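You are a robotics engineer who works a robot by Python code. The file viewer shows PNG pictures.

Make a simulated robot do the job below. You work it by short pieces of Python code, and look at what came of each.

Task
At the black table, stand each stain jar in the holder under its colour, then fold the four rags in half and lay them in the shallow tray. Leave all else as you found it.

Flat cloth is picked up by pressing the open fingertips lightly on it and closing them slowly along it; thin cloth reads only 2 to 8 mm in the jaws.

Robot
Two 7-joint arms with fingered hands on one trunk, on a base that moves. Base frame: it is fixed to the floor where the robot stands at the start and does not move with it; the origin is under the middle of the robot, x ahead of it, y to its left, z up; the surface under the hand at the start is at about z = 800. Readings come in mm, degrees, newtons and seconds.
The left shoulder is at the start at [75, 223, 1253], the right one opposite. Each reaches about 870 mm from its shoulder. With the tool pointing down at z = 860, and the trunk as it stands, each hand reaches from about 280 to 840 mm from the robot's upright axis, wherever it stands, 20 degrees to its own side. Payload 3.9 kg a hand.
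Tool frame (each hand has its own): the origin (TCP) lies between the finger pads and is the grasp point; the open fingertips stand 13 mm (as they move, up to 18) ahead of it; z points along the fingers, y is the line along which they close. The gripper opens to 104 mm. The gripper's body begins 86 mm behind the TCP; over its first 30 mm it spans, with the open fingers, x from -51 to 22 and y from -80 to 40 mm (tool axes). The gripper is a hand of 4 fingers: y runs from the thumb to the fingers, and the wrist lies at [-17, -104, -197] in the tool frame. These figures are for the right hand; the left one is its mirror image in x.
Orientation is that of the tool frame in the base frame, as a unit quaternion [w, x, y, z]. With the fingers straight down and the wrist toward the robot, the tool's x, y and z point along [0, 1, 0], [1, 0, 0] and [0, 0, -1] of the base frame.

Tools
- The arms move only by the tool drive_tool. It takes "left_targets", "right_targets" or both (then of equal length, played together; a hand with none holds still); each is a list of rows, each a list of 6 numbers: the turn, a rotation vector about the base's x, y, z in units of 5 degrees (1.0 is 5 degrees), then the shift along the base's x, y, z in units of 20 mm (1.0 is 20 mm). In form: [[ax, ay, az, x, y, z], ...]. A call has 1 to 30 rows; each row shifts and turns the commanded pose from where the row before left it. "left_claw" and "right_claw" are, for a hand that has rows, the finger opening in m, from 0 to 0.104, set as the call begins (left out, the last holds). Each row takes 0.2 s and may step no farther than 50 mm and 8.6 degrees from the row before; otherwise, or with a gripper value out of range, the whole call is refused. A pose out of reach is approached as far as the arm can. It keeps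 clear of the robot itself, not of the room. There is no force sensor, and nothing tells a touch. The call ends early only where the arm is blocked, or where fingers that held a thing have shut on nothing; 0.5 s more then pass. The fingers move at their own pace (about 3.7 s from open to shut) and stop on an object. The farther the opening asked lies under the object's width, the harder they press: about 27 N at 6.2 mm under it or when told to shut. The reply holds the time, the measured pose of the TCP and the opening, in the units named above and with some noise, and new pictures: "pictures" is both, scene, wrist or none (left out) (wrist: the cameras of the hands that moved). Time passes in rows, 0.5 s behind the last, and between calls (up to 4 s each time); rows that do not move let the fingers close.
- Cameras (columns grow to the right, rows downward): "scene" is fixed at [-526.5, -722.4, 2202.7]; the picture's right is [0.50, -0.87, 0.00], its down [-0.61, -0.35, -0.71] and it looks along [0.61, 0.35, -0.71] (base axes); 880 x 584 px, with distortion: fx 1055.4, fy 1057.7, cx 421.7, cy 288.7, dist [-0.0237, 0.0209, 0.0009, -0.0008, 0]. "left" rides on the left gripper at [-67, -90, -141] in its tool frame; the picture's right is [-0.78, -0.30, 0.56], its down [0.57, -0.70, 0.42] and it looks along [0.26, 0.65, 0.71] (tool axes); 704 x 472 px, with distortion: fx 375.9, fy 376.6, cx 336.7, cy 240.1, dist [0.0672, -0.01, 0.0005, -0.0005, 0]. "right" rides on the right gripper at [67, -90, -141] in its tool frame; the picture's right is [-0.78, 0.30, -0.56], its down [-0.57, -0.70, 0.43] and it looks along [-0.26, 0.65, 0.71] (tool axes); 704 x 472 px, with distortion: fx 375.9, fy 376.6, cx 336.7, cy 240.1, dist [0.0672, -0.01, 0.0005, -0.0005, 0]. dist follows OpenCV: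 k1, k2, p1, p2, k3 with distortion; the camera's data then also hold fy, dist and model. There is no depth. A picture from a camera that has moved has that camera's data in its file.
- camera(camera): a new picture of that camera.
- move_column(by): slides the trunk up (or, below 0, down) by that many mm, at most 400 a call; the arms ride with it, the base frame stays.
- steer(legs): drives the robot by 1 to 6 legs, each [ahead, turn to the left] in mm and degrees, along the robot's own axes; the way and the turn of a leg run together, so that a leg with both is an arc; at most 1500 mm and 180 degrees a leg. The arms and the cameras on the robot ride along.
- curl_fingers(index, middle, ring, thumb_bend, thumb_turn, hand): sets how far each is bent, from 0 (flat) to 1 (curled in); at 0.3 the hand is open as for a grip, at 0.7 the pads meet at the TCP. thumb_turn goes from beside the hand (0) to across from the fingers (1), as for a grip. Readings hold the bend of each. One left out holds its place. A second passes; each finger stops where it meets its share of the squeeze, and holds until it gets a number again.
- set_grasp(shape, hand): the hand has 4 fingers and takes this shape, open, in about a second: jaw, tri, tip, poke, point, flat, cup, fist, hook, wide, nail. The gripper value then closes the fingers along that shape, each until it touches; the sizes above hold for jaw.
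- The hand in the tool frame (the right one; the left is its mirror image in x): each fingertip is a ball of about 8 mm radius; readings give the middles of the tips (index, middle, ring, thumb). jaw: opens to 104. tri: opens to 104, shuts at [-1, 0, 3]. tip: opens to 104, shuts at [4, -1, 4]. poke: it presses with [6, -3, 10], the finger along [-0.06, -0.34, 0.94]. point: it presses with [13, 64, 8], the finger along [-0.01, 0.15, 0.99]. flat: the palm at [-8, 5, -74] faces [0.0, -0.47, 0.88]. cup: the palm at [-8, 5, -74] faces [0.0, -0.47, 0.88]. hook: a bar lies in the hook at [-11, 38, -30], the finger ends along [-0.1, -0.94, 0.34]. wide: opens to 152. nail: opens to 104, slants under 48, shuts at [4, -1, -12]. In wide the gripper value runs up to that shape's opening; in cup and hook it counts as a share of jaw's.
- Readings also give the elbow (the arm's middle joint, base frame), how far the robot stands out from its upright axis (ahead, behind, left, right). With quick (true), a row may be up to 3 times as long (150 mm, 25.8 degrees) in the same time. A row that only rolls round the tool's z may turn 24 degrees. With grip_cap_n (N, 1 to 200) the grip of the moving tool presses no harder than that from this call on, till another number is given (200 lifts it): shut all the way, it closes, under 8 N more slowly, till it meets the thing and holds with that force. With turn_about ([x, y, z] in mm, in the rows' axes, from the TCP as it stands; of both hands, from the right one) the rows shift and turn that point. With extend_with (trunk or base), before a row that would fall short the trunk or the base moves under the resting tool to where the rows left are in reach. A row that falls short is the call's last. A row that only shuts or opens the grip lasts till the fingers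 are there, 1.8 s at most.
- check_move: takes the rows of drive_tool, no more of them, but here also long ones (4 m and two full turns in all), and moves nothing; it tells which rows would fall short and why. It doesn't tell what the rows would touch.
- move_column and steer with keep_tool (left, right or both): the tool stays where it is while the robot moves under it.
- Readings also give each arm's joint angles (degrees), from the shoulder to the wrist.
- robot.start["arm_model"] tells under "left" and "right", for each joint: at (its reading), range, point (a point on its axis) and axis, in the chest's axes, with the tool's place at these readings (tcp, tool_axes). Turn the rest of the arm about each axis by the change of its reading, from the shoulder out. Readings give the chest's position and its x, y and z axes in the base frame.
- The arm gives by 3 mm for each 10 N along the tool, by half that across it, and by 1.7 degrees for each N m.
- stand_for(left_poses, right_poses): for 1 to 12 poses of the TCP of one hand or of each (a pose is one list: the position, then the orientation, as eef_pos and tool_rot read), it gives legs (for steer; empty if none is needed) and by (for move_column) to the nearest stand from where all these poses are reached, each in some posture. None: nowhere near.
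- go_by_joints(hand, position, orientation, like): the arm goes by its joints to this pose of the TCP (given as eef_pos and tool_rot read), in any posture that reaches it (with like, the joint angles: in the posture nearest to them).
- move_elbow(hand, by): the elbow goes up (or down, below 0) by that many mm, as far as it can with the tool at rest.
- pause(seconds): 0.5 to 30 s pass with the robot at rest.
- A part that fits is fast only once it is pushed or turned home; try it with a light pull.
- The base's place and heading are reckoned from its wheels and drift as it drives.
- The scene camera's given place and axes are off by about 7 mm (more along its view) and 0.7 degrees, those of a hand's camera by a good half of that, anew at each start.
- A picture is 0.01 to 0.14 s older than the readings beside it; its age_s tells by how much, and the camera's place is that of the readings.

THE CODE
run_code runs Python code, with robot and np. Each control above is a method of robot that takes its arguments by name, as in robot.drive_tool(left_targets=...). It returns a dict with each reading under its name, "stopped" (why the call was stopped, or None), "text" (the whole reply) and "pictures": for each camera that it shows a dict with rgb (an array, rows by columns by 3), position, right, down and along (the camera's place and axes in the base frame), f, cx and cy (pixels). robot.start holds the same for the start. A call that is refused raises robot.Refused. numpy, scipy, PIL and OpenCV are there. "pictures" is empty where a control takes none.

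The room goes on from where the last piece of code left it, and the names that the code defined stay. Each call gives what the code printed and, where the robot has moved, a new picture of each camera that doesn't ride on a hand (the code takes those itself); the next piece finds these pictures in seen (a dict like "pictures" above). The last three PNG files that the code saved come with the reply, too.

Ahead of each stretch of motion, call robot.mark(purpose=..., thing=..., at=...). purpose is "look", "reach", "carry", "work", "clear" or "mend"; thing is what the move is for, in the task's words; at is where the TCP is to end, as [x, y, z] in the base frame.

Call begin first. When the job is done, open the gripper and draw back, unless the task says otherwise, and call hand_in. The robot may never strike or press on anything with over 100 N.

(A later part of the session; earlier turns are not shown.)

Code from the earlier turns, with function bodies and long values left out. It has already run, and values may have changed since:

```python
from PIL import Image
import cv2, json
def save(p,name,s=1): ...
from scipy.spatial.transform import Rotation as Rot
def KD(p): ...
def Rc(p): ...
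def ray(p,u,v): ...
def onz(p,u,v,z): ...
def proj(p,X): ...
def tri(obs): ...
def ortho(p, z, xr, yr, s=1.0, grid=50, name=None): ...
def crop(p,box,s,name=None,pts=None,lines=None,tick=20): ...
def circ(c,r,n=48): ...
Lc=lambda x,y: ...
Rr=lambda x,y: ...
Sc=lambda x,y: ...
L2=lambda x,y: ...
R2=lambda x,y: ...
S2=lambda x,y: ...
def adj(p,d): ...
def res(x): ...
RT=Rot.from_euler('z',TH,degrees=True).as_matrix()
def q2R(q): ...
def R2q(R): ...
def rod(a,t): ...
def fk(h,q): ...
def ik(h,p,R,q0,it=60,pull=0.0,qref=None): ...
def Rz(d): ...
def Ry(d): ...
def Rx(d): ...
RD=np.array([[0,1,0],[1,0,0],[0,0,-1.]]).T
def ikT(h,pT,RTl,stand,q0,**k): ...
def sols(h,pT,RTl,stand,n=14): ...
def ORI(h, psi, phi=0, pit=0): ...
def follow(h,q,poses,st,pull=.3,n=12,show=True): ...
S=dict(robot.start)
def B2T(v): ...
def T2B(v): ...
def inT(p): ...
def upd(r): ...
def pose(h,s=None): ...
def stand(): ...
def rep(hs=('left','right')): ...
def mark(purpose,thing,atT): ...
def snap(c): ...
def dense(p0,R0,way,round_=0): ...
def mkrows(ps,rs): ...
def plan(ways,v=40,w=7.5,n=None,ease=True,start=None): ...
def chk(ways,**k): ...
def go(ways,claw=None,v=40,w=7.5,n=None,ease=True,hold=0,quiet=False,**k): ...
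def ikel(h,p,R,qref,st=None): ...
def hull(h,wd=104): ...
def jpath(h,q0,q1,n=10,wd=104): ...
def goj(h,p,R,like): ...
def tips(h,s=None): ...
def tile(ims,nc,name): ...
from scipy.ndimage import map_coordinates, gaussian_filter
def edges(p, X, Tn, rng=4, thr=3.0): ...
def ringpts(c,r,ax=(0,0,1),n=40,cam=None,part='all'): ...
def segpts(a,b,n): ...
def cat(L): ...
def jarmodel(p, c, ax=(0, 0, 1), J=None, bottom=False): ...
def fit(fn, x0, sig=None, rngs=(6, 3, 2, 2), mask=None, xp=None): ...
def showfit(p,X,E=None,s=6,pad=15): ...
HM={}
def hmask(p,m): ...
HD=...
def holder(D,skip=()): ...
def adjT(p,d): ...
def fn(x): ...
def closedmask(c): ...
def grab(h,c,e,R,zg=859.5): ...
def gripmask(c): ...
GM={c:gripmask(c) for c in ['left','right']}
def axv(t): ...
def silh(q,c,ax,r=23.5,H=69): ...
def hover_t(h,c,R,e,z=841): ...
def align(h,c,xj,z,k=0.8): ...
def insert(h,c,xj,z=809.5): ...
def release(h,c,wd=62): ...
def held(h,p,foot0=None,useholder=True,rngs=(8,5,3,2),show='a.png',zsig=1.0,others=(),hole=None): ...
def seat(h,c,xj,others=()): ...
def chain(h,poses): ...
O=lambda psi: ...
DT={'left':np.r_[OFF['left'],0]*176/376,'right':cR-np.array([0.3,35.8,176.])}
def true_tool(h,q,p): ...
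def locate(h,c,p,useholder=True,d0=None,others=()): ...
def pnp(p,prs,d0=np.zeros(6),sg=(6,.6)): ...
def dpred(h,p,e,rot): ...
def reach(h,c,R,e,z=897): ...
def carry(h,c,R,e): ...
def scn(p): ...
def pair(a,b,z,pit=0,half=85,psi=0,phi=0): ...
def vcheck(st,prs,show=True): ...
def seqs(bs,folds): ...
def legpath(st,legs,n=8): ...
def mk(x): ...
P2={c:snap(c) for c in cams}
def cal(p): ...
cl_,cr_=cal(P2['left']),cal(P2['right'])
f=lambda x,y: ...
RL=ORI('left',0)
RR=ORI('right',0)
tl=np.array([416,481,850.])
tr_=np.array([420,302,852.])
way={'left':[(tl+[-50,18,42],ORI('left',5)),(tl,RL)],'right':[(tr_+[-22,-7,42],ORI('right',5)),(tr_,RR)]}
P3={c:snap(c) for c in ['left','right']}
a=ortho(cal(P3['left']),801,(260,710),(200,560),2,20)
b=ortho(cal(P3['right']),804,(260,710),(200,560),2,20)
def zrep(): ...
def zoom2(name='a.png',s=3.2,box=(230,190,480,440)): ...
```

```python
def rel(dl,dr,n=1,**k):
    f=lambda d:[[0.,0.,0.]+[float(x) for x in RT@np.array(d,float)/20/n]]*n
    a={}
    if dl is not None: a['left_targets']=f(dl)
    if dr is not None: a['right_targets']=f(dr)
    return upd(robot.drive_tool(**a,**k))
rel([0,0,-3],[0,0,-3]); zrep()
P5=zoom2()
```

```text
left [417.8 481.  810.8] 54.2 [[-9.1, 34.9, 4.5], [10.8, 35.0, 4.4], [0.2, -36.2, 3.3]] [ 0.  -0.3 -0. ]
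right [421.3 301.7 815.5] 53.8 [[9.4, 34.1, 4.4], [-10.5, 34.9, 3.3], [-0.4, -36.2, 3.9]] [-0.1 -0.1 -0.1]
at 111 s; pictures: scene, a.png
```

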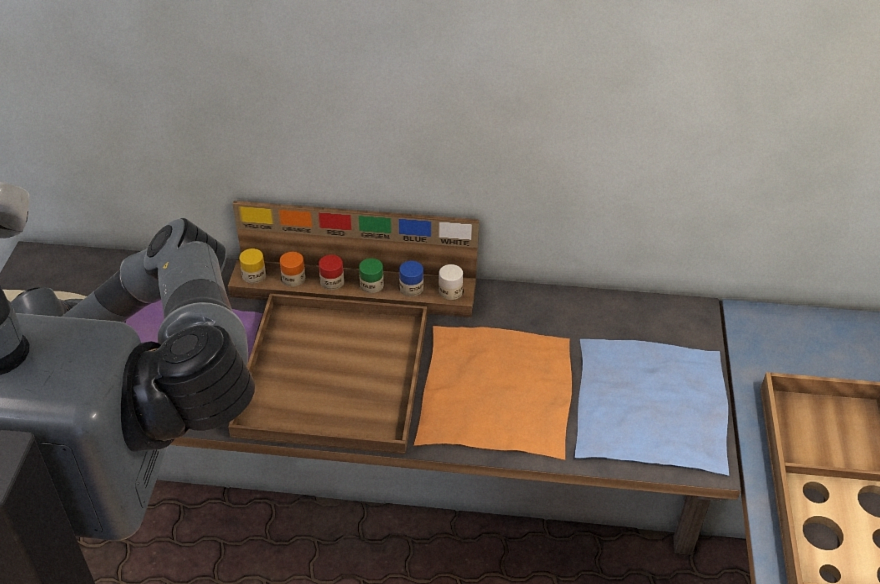

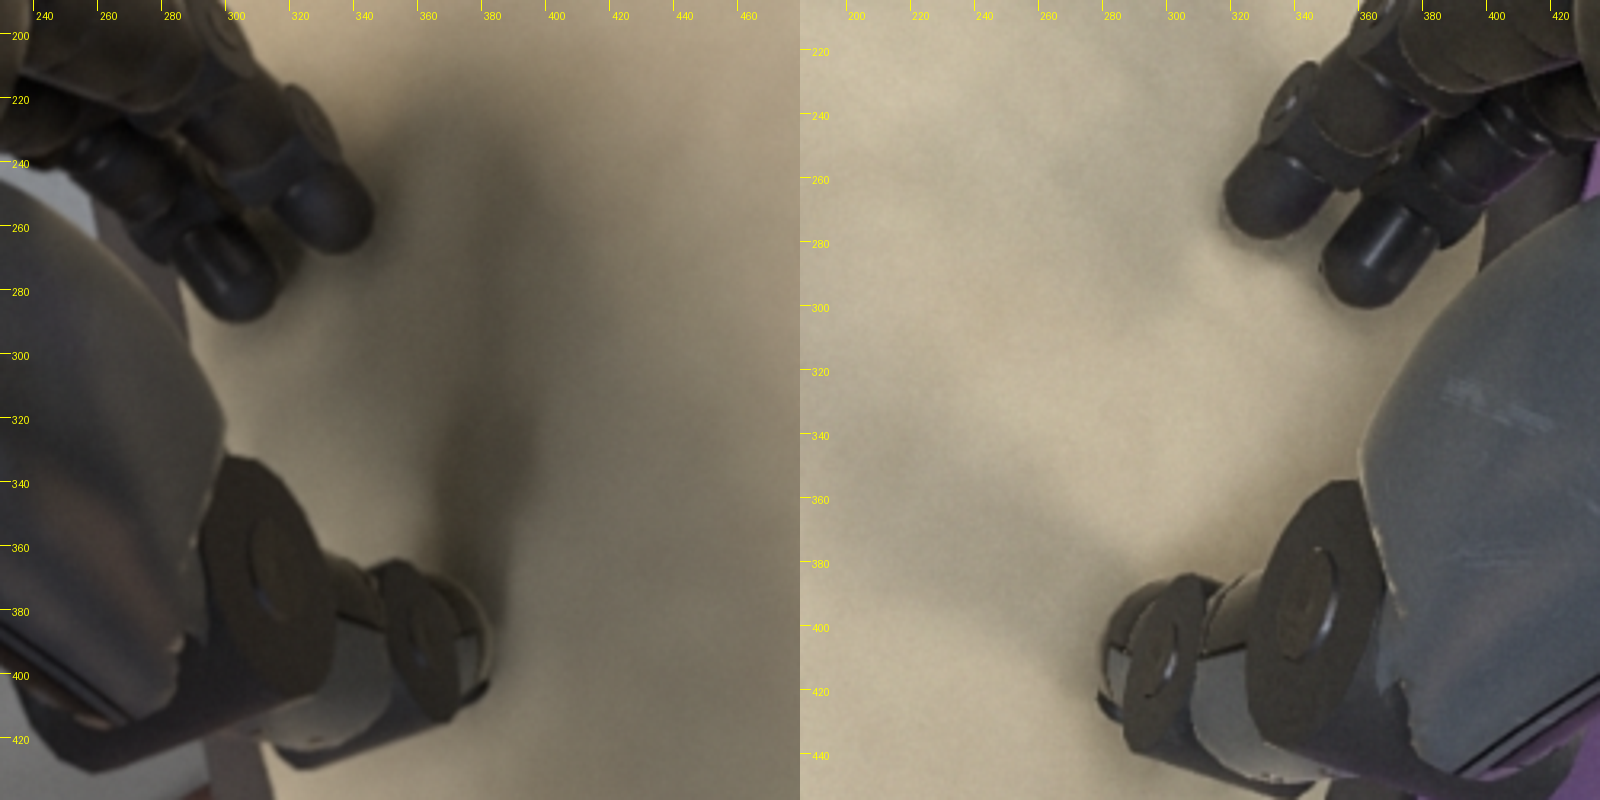

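```python
mark('work','cream rag',pose('right')[0])
z0=[[0.]*6]
r=upd(robot.drive_tool(left_targets=[[0,0,0,0,0,-1.5/20]]+z0*11,right_targets=[[0,0,0,0,0,-.8/20]]+z0*11,left_claw=0.,right_claw=0.,grip_cap_n=12)); zrep()
P6={c:snap(c) for c in ['left','right']}
tile([Image.fromarray(P6[c]['rgb']).resize((1056,708),Image.LANCZOS) for c in P6],1,'a.png')
```

```text
left [417.2 480.5 809. ] 4.8 [[-7.0, 2.0, 3.5], [10.6, -0.1, 1.8], [-2.4, -14.3, 1.4]] [ 0.  -0.3 -0. ]
right [421.1 301.4 813.9] 8.3 [[7.8, 10.2, 2.2], [-10.5, 0.6, 2.8], [2.1, -7.8, 0.7]] [-0.1 -0.1 -0.1]
at 114 s; pictures: scene, a.png
```

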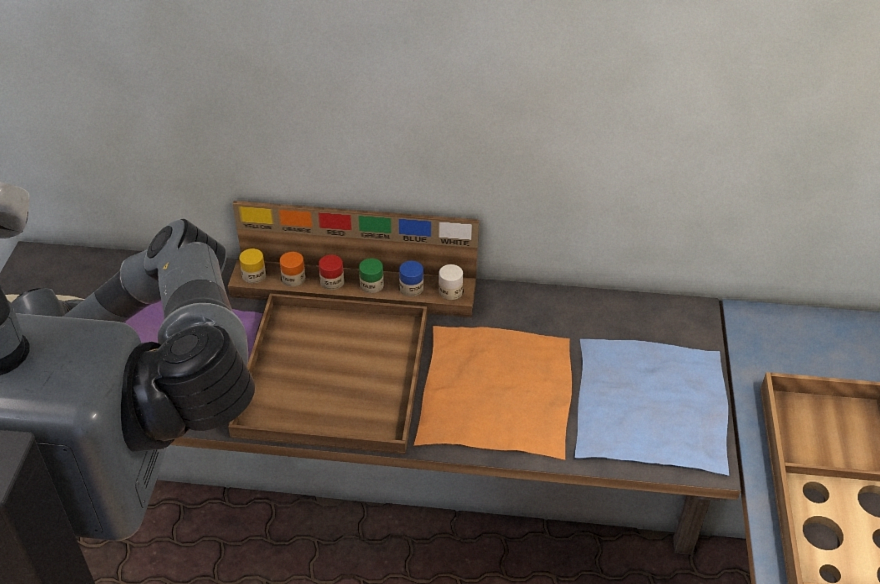

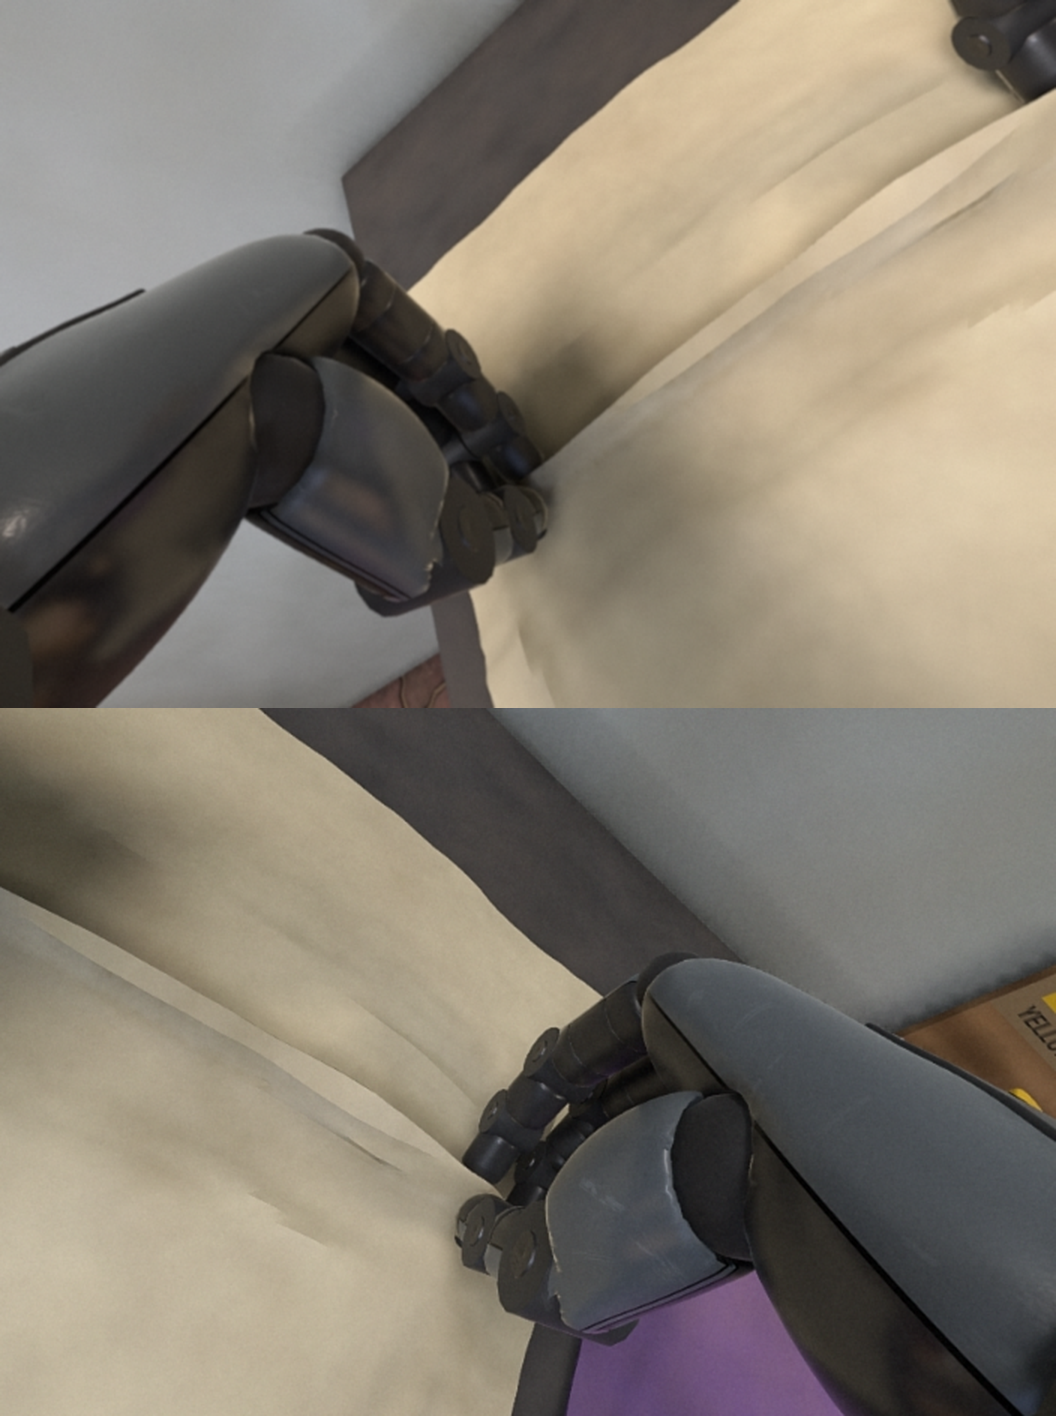

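```python
tile([crop(P6['left'],(270,230,430,390),5),crop(P6['right'],(236,245,396,405),5)],2,'a.png')
tile([ortho(cal(P5['left']),799,(330,600),(240,540),2.2,20),ortho(cal(P5['right']),804,(330,600),(240,540),2.2,20),ortho(cal(P6['left']),799,(330,600),(240,540),2.2,20),ortho(cal(P6['right']),804,(330,600),(240,540),2.2,20)],2,'b.png')
```

```text
at 114 s; pictures: a.png, b.png
```

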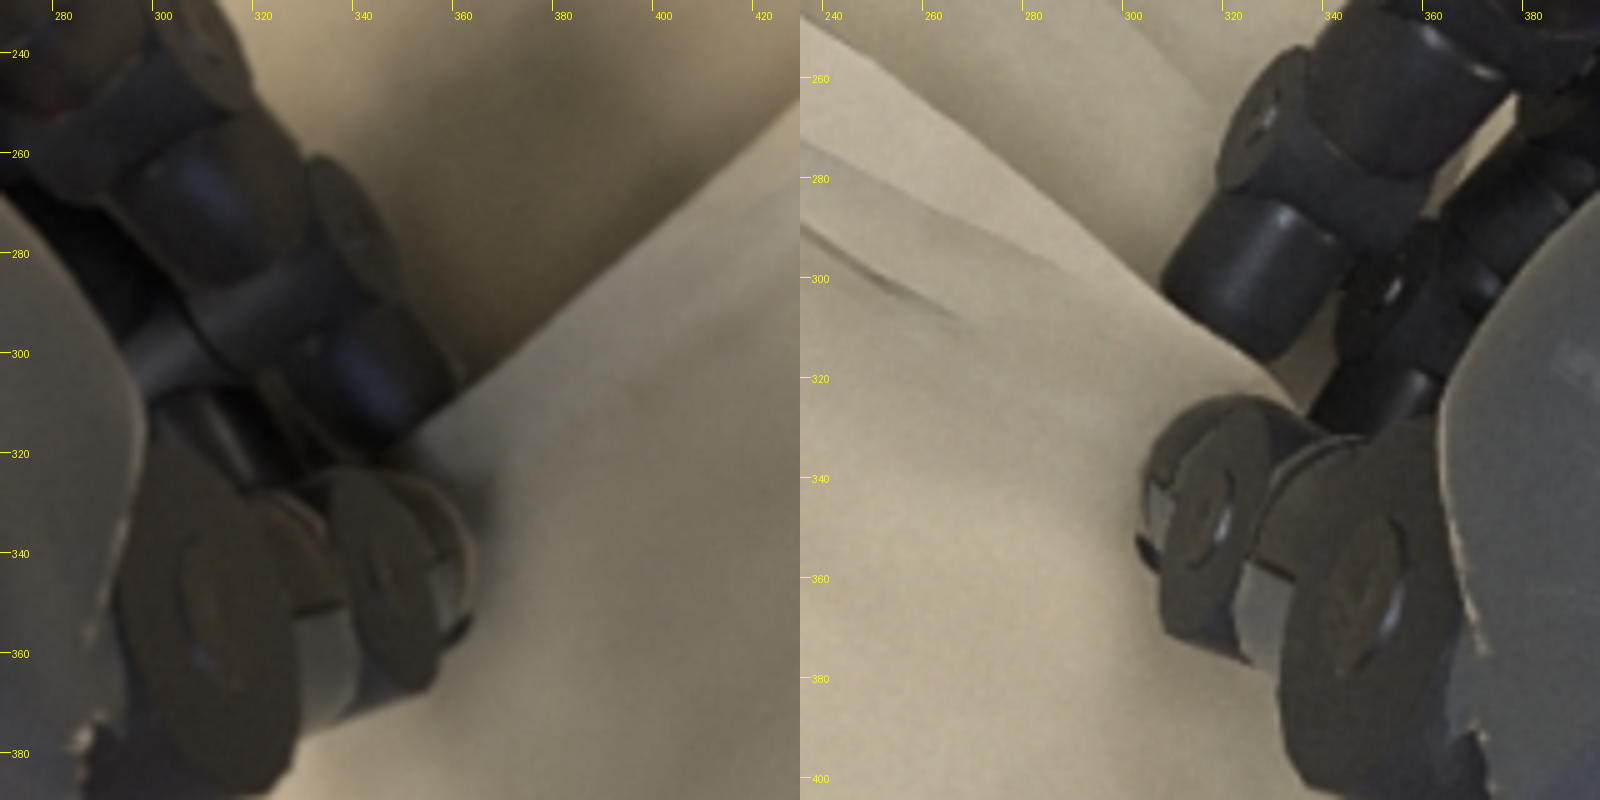

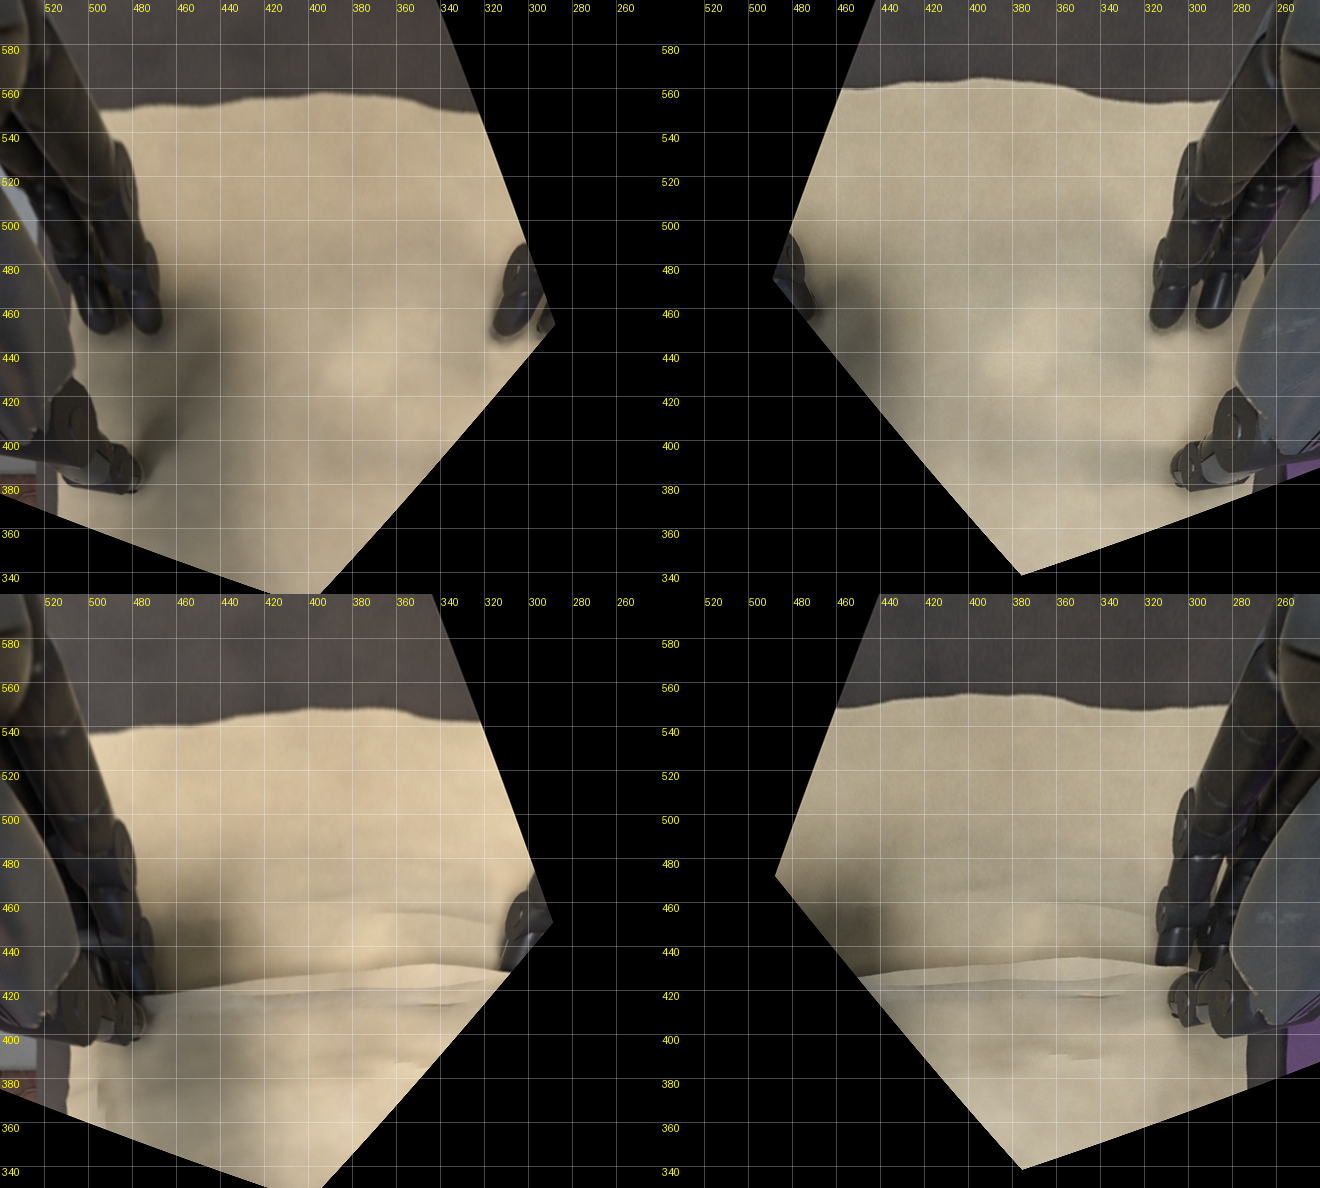

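```python
def both(name='a.png',s=1.3,nc=2):
    P={c:snap(c) for c in ['left','right']}
    tile([Image.fromarray(P[c]['rgb']).resize((int(704*s),int(472*s)),Image.LANCZOS) for c in P],nc,name); return P
mark('work','cream rag',pose('right')[0]+[0,0,150])
rel([0,0,50],[0,0,50],n=6); zrep(); P7=both()
```

```text
left [416.8 481.  858. ] 0.0 [[-7.6, -0.3, 3.2], [10.9, -2.0, 2.6], [-0.3, -15.1, 2.8]] [ 0.1 -0.1  0.1]
right [421.3 302.2 863.2] 2.1 [[8.1, 8.8, 2.0], [-10.9, 0.3, 4.3], [1.3, -5.9, 1.0]] [-0.1 -0.1 -0. ]
at 115 s; pictures: scene, a.png
```

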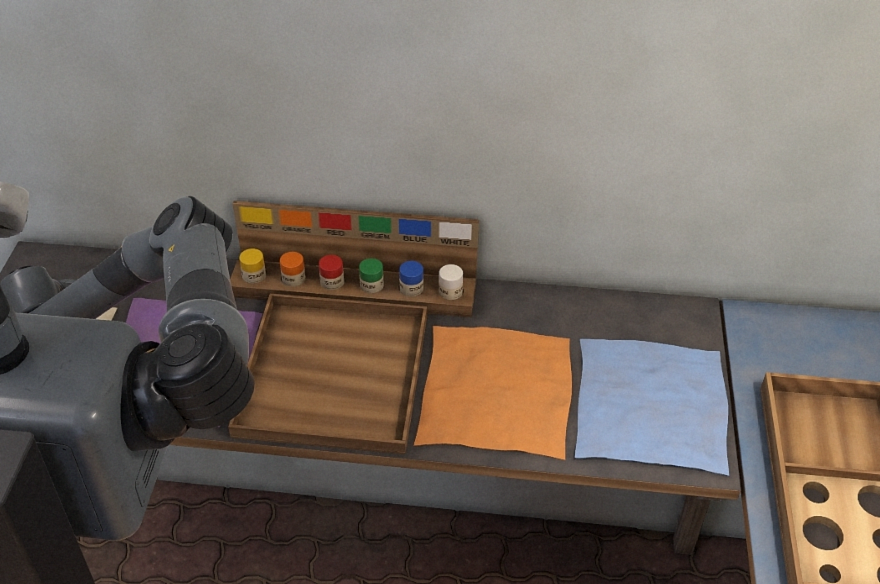

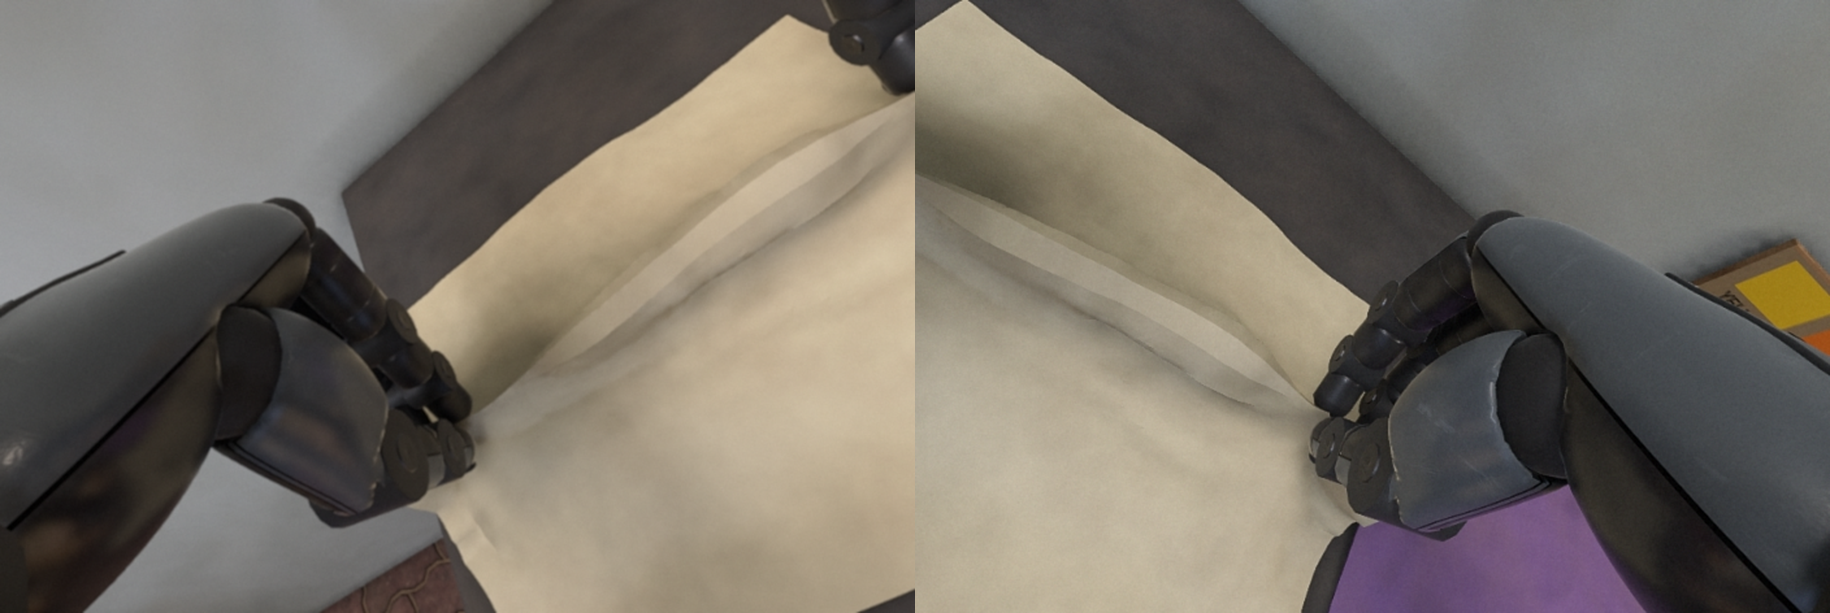

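```python
rel([0,0,125],[0,0,125],n=10); zrep(); P8=both()
```

```text
left [416.7 480.7 983.9] 0.0 [[-7.6, -0.3, 3.2], [10.9, -2.0, 2.6], [-0.3, -15.1, 2.8]] [-0.1  0.4 -0. ]
right [420.3 301.3 988.6] 2.1 [[8.1, 8.8, 2.0], [-10.9, 0.3, 4.3], [1.3, -5.9, 1.0]] [-0.  -0.2  0.1]
at 118 s; pictures: scene, a.png
```

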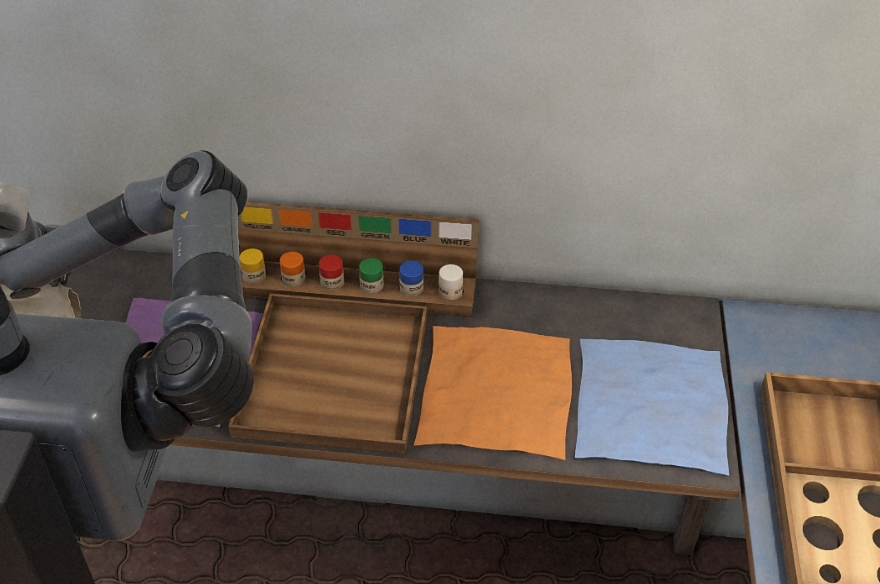

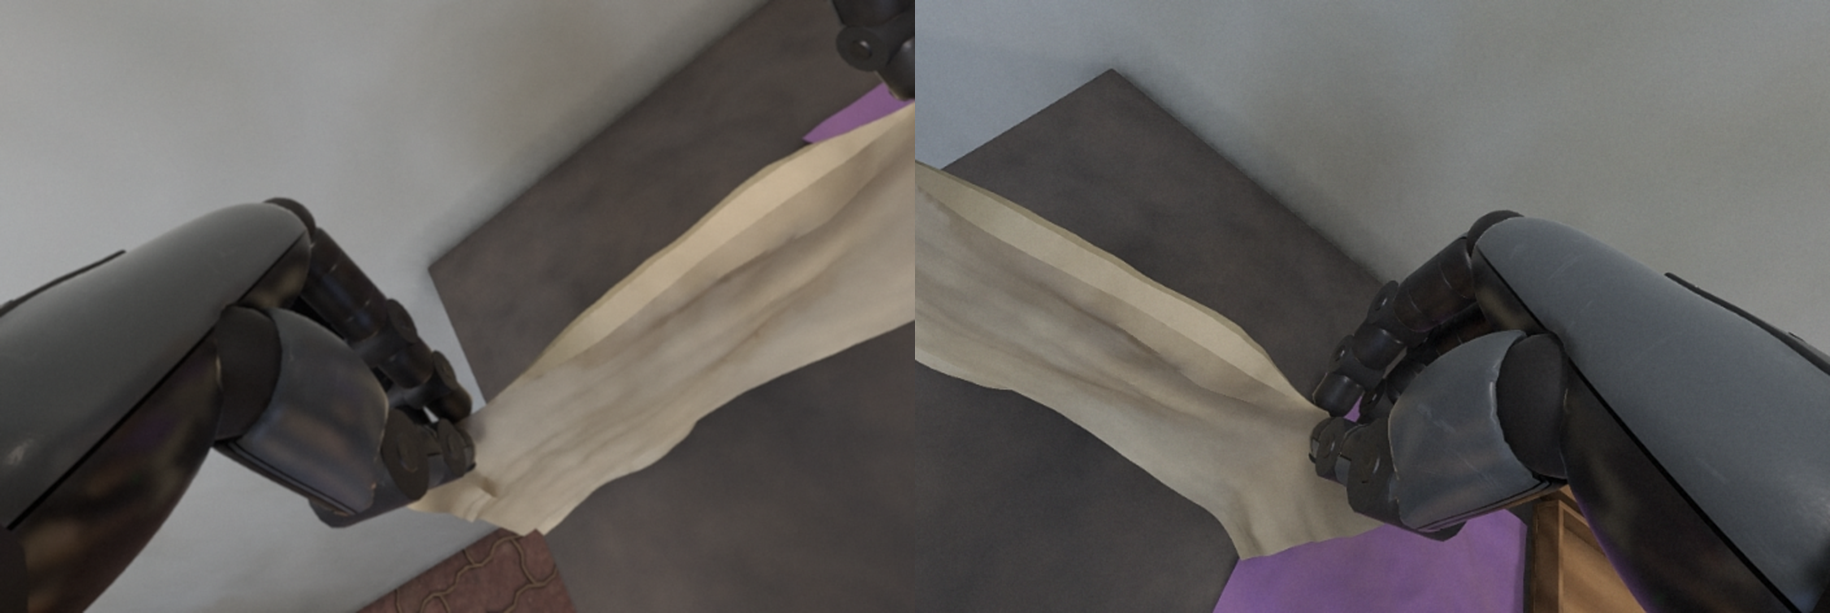

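```python
EH={'left':np.array([3.,-4,5]),'right':np.array([-1.,-5,0.5])}   # true - told
def pw(a,b,z,pit=0,half=89.5):
    return {h:(np.array([a,b+s*half,z],float)-EH[h],Ry(-pit)@RD) for h,s in [('left',1),('right',-1)]}
def ways(L): return {h:[x[h] for x in L] for h in ['left','right']}
print([pose(h)[0]+EH[h] for h in EH])
W=ways([pw(450,200,990,4),pw(520,-60,990,12),pw(545,-160,985,15)])
tr=chk(W,v=30,w=4); print(np.abs(np.linalg.norm(tr['left'][0]-tr['right'][0],axis=1)))
```

```text
[array([419.7, 476.7, 988.9]), array([419.3, 296.3, 989.1])]
20 rows: every row is in reach
left fingertips at the last pose, as now bent (base frame): [[528.0, 146.0, 977.0], [519.0, 162.0, 976.0], [494.0, 171.0, 1041.0], [512.0, 147.0, 973.0]]
right fingertips at the last pose, as now bent (base frame): [[604.0, 1.0, 985.0], [604.0, -19.0, 980.0], [591.0, -46.0, 1045.0], [593.0, -10.0, 982.0]]
[179.5 179.5 179.4 179.3 179.2 179.1 179.  178.9 178.9 178.8 178.7 178.7 178.6 178.5 178.5 178.4 178.3 178.3 178.2 178.1 178.1]
at 120 s; pictures: scene
```

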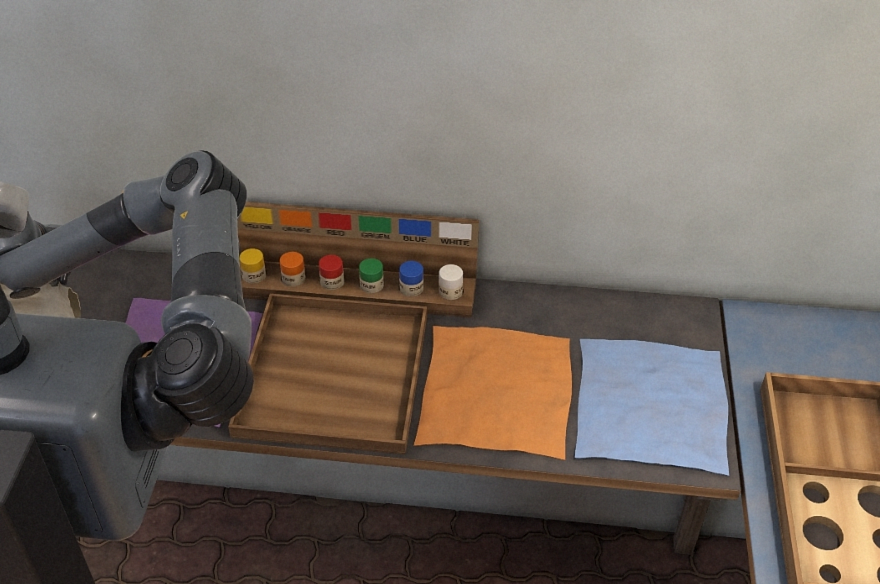

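```python
def pw(a,b,z,pit=0,half=88.,psi=4):
    return {h:(np.array([a,b+s*half,z],float)-EH[h],Ry(-pit)@ORI(h,psi)) for h,s in [('left',1),('right',-1)]}
W=ways([pw(450,200,990,4,88.5,2),pw(520,-60,990,12),pw(545,-160,985,15)])
mark('carry','cream rag',pw(420,-160,835)['right'][0]); go(W,v=30,w=4,hold=3); zrep(); P9=both()
sc=snap('scene'); crop(sc,(180,150,520,470),4,'b.png',tick=0)
```

```text
left [541.5 -68.1 979.3] y [0.96, -0.08, 0.26] z [0.26, 0.0, -0.96] w 0.0 q [93.0, 11.0, -104.0, 79.0, 38.0, -64.0, 107.0] el [ 285.  269. 1263.]
right [ 547.3 -242.3  984.6] y [0.97, 0.06, 0.25] z [0.25, -0.0, -0.97] w 2.1 q [84.0, 90.0, -118.0, 105.0, 5.0, -19.0, 105.0] el [ 117. -374. 1324.]
t 125.0 stand [ -87.7  105.4    0.5 1253.2]
left [541.5 -68.1 979.3] 0.0 [[-7.6, -0.3, 3.2], [10.9, -2.0, 2.6], [-0.3, -15.1, 2.8]] [  0.7 -15.2  -4.3]
right [ 547.3 -242.3  984.6] 2.1 [[8.1, 8.8, 2.0], [-10.9, 0.3, 4.3], [1.3, -5.9, 1.0]] [ -0.7 -14.6   3.7]
at 126 s; pictures: scene, a.png, b.png
```

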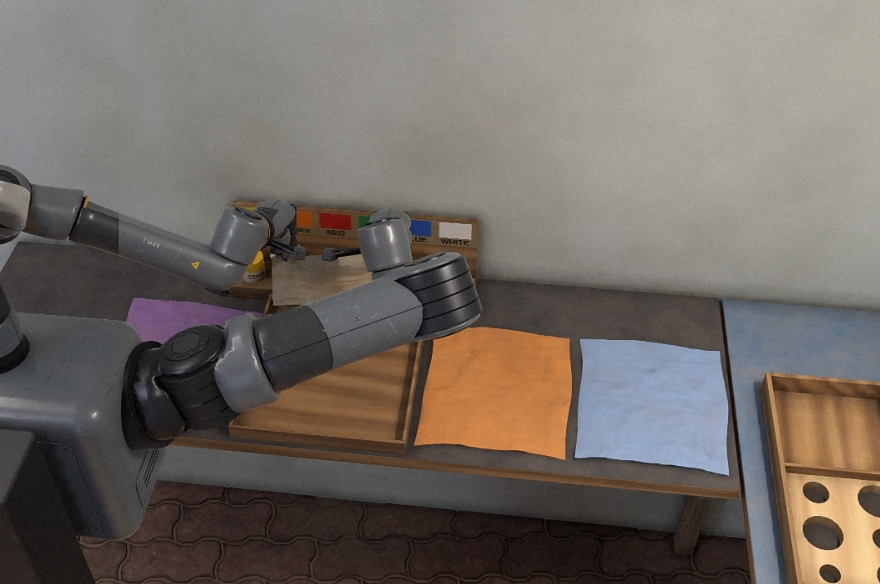

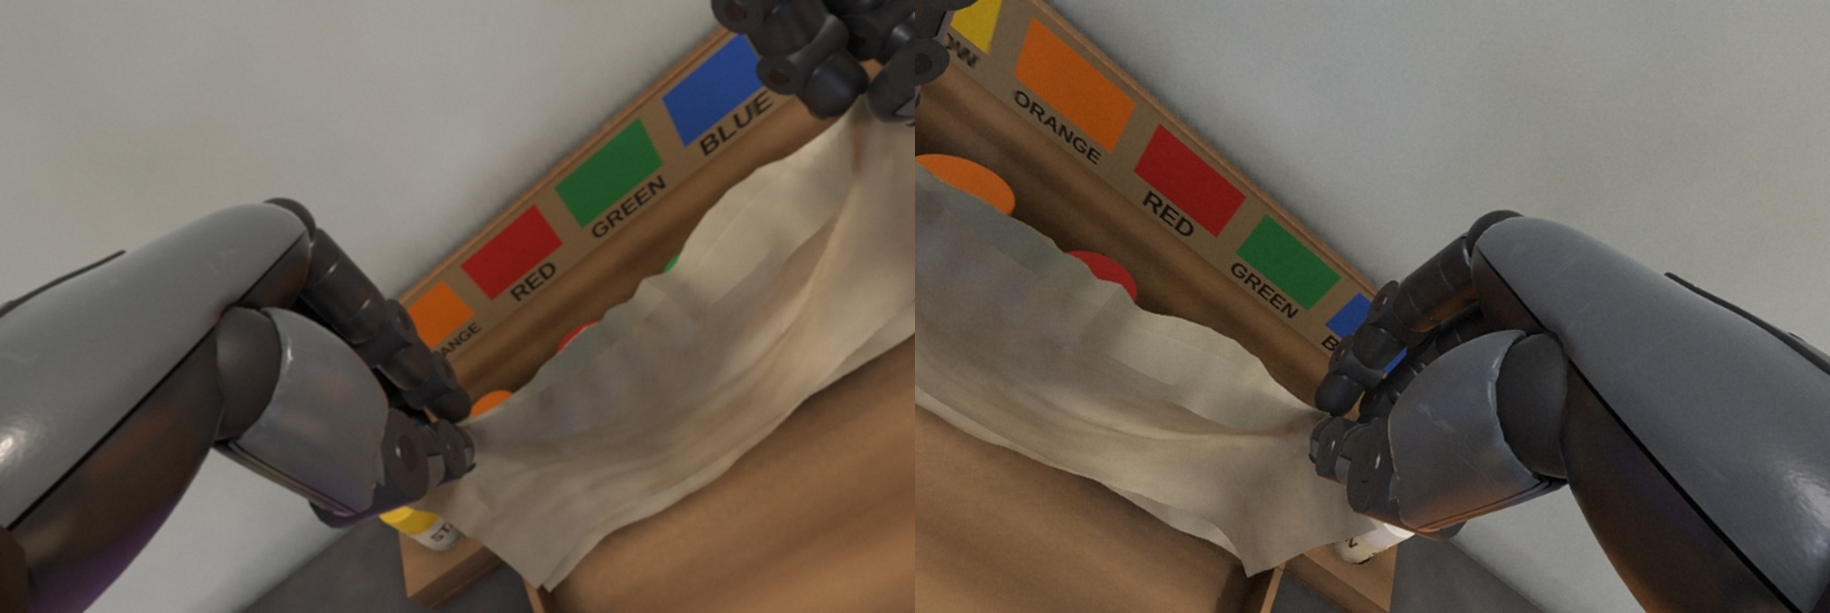

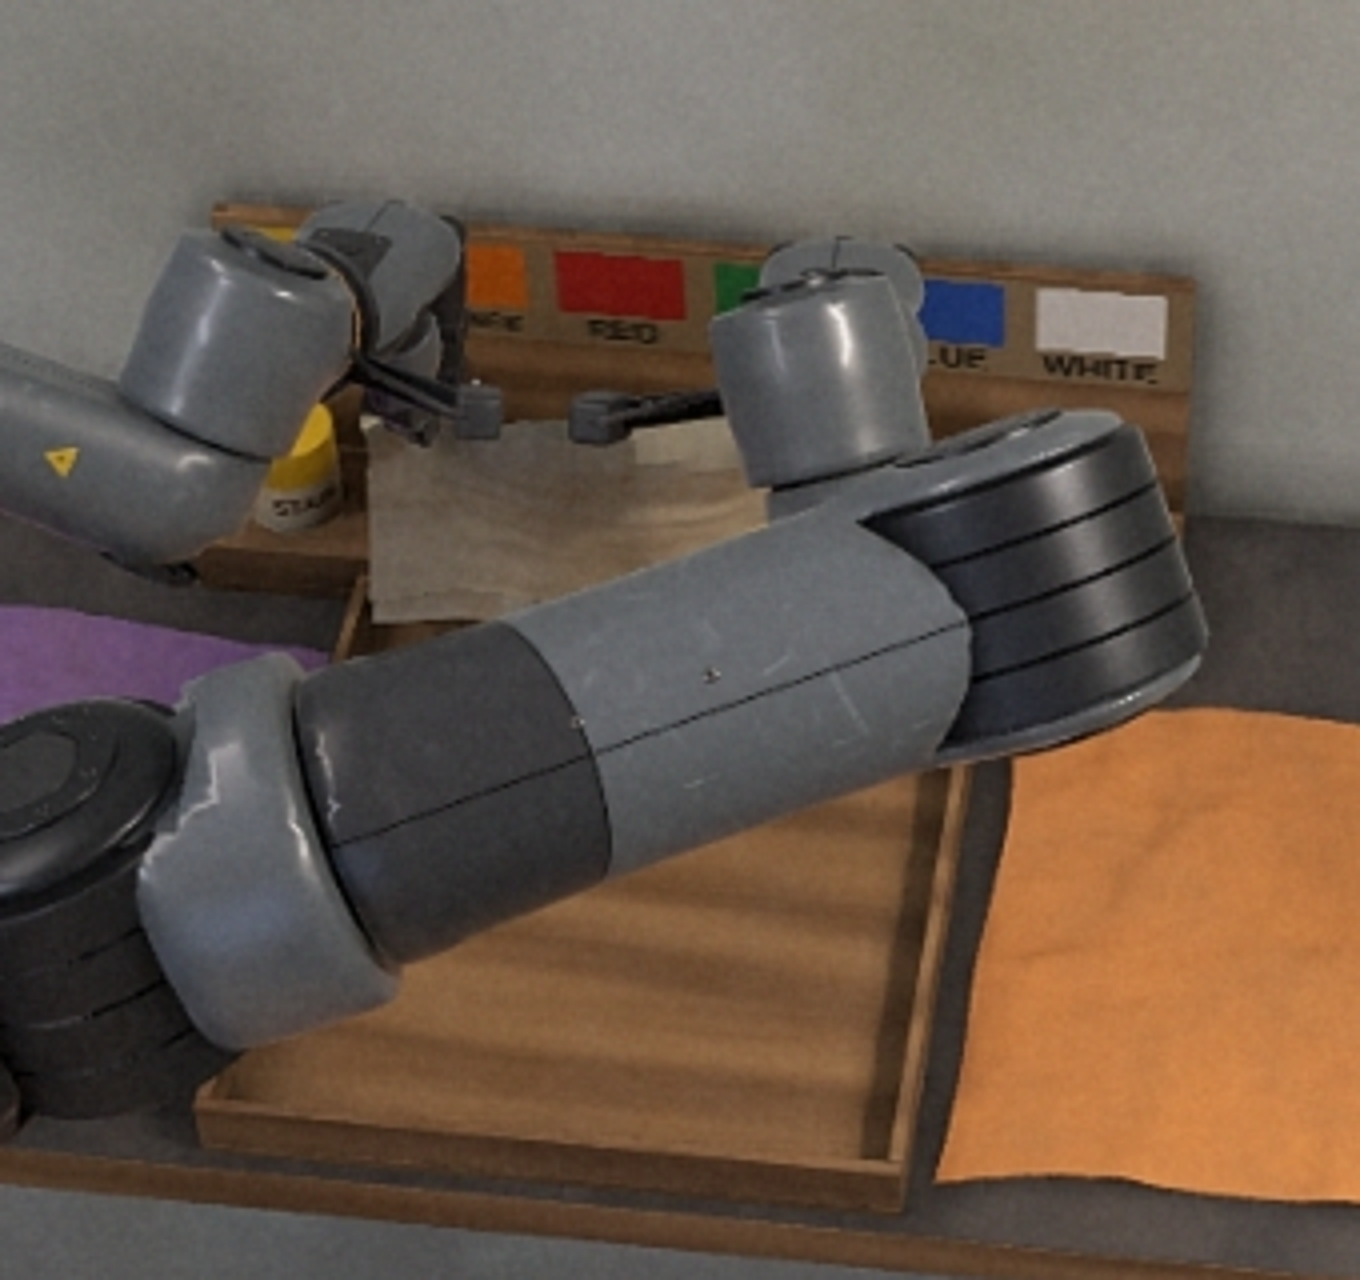

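```python
def patches(idx):
    L=[]
    for i in idx:
        b=-346.2+HD['sp']*i; c=[[HD['ap'],b+HD['db']+s*HD['hw'],z] for s,z in [(-1,HD['z0']),(1,HD['z0']),(1,HD['z1']),(-1,HD['z1'])]]
        for k in range(4): L.append(segpts(c[k],c[(k+1)%4],8))
    return cat(L)
def handfix(h,p,idx,e0,extra=None):
    pT=inT(p); edges(pT,np.zeros((1,3))+600,np.ones((1,3))); pT['mask']=cv2.dilate(GM[h]|HM[h],np.ones((9,9),np.uint8)); M=patches(idx)
    if extra is not None: M=cat([M,extra])
    d0=dpred(h,p,e0,[0,-.4,.5] if h=='left' else [-.3,.2,.3])
    d,info,_=fit(lambda x:[(adj(pT,x),*M)],d0,np.r_[[5]*3,[.5]*3],rngs=(10,6,3,2),mask=hmask)
    q=adj(pT,d); tp,_=true_tool(h,q,pT); print(h,np.round(d,2).tolist(),info,'true',tp,'e',tp-pose(h,p['S'])[0])
    return tp-pose(h,p['S'])[0],q,M[0]
el,ql,X=handfix('left',P9['left'],[1,2,3,4],EH['left']); a=showfit(ql,X,s=2.5)
er,qr,X=handfix('right',P9['right'],[2,3,4],EH['right']); b=showfit(qr,X,s=2.5); tile([a,b],2,'a.png')
f=lambda x,y:(x/1.3-.5,y/1.3-.5)
print(tri([(ql,*f(540,585)),(scn(sc),180+373/4-.5,150+622/4-.5)]))
print(onz(qr,*f(1248-915,577),850))
```

```text
left [-3.01, -3.22, 7.52, -0.62, 0.19, 0.32] (95, 0.06) true [537.8 -70.5 986.3] e [-3.7 -2.4  7. ]
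right [17.5, -3.37, -12.67, -0.09, -0.32, 0.53] (40, 0.12) true [ 558.2 -244.5  970.8] e [ 10.9  -2.3 -13.8]
(array([547.6, -25.3, 831.7]), [2.1, 2.1])
[ 562.6 -278.   850. ]
at 126 s; pictures: a.png
```

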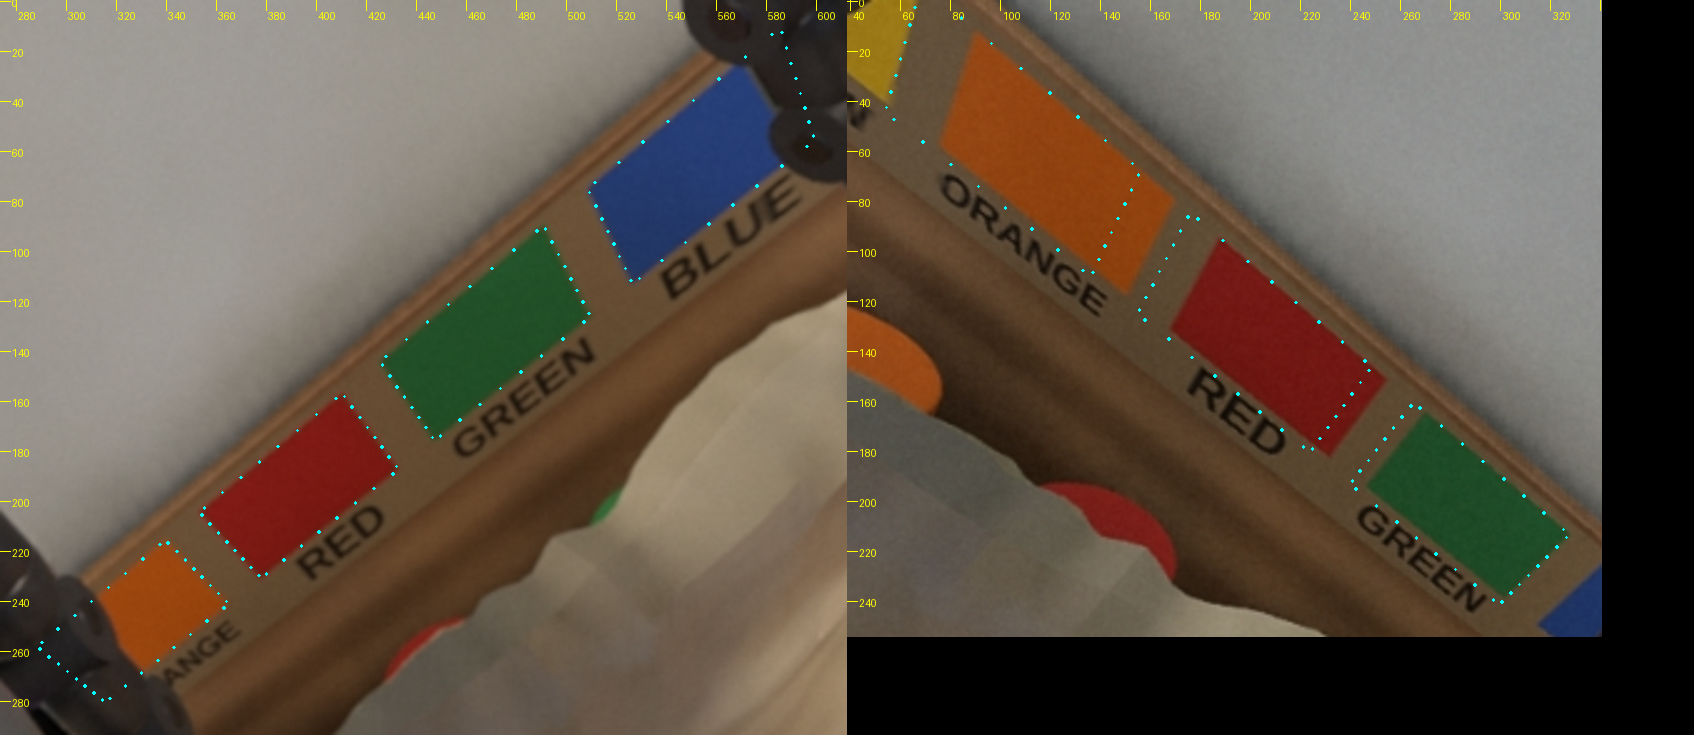

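```python
def handfix(h,p,idx,e0,extra=None):
    pT=inT(p); edges(pT,np.zeros((1,3))+600,np.ones((1,3))); pT['mask']=cv2.dilate(GM[h]|HM[h],np.ones((9,9),np.uint8)); M=patches(idx)
    if extra is not None: M=cat([M,extra])
    d0=dpred(h,p,e0,[-.3,0,.3])
    G=np.minimum(np.sqrt(sum(gaussian_filter(pT['fl'][...,k],1.2,order=o)**2 for k in range(3) for o in [(0,1),(1,0)])),8)*(pT['mask']==0)
    best=max(((map_coordinates(G,proj(adj(pT,d0+[da,db,dz,0,0,0]),M[0])[:,::-1].T,order=1).sum(),da,db,dz) for da in range(-12,13,3) for db in np.arange(-15,15.1,1.5) for dz in (-3,0,3)))
    d0[:3]+=best[1:]
    d,info,_=fit(lambda x:[(adj(pT,x),*M)],d0,np.r_[[4]*3,[.4]*3],rngs=(5,3,2),mask=hmask)
    q=adj(pT,d); tp,_=true_tool(h,q,pT); print(h,np.round(d,2).tolist(),info,'true',tp,'e',tp-pose(h,p['S'])[0])
    return tp-pose(h,p['S'])[0],q,M[0]
el,ql,X=handfix('left',P9['left'],[1,2,3,4],EH['left']); a=showfit(ql,X,s=2.)
er,qr,X=handfix('right',P9['right'],[2,3,4],EH['right']); b=showfit(qr,X,s=2.); tile([a,b],2,'a.png')
print([onz(qr,*f(1248-915,577),z) for z in (830,845)],[onz(ql,*f(540,585),z) for z in (830,845)])
print(tri([(ql,*f(540,585)),(scn(sc),180+373/4-.5,150+622/4-.5)]))
```

```text
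left [-2.86, -2.88, 7.7, -0.65, 0.23, 0.27] (95, 0.06) true [538.  -70.3 986.4] e [-3.6 -2.2  7.1]
right [0.29, 2.58, -0.27, -0.23, 0.14, 0.08] (94, 0.07) true [ 539.6 -239.8  982.4] e [-7.7  2.4 -2.2]
[array([ 559.2, -286.6,  830. ]), array([ 551.4, -280.4,  845. ])] [array([549.4, -22.3, 830. ]), array([541.6, -28.4, 845. ])]
(array([547.7, -25.2, 831.6]), [2.1, 2.1])
at 126 s; pictures: a.png
```

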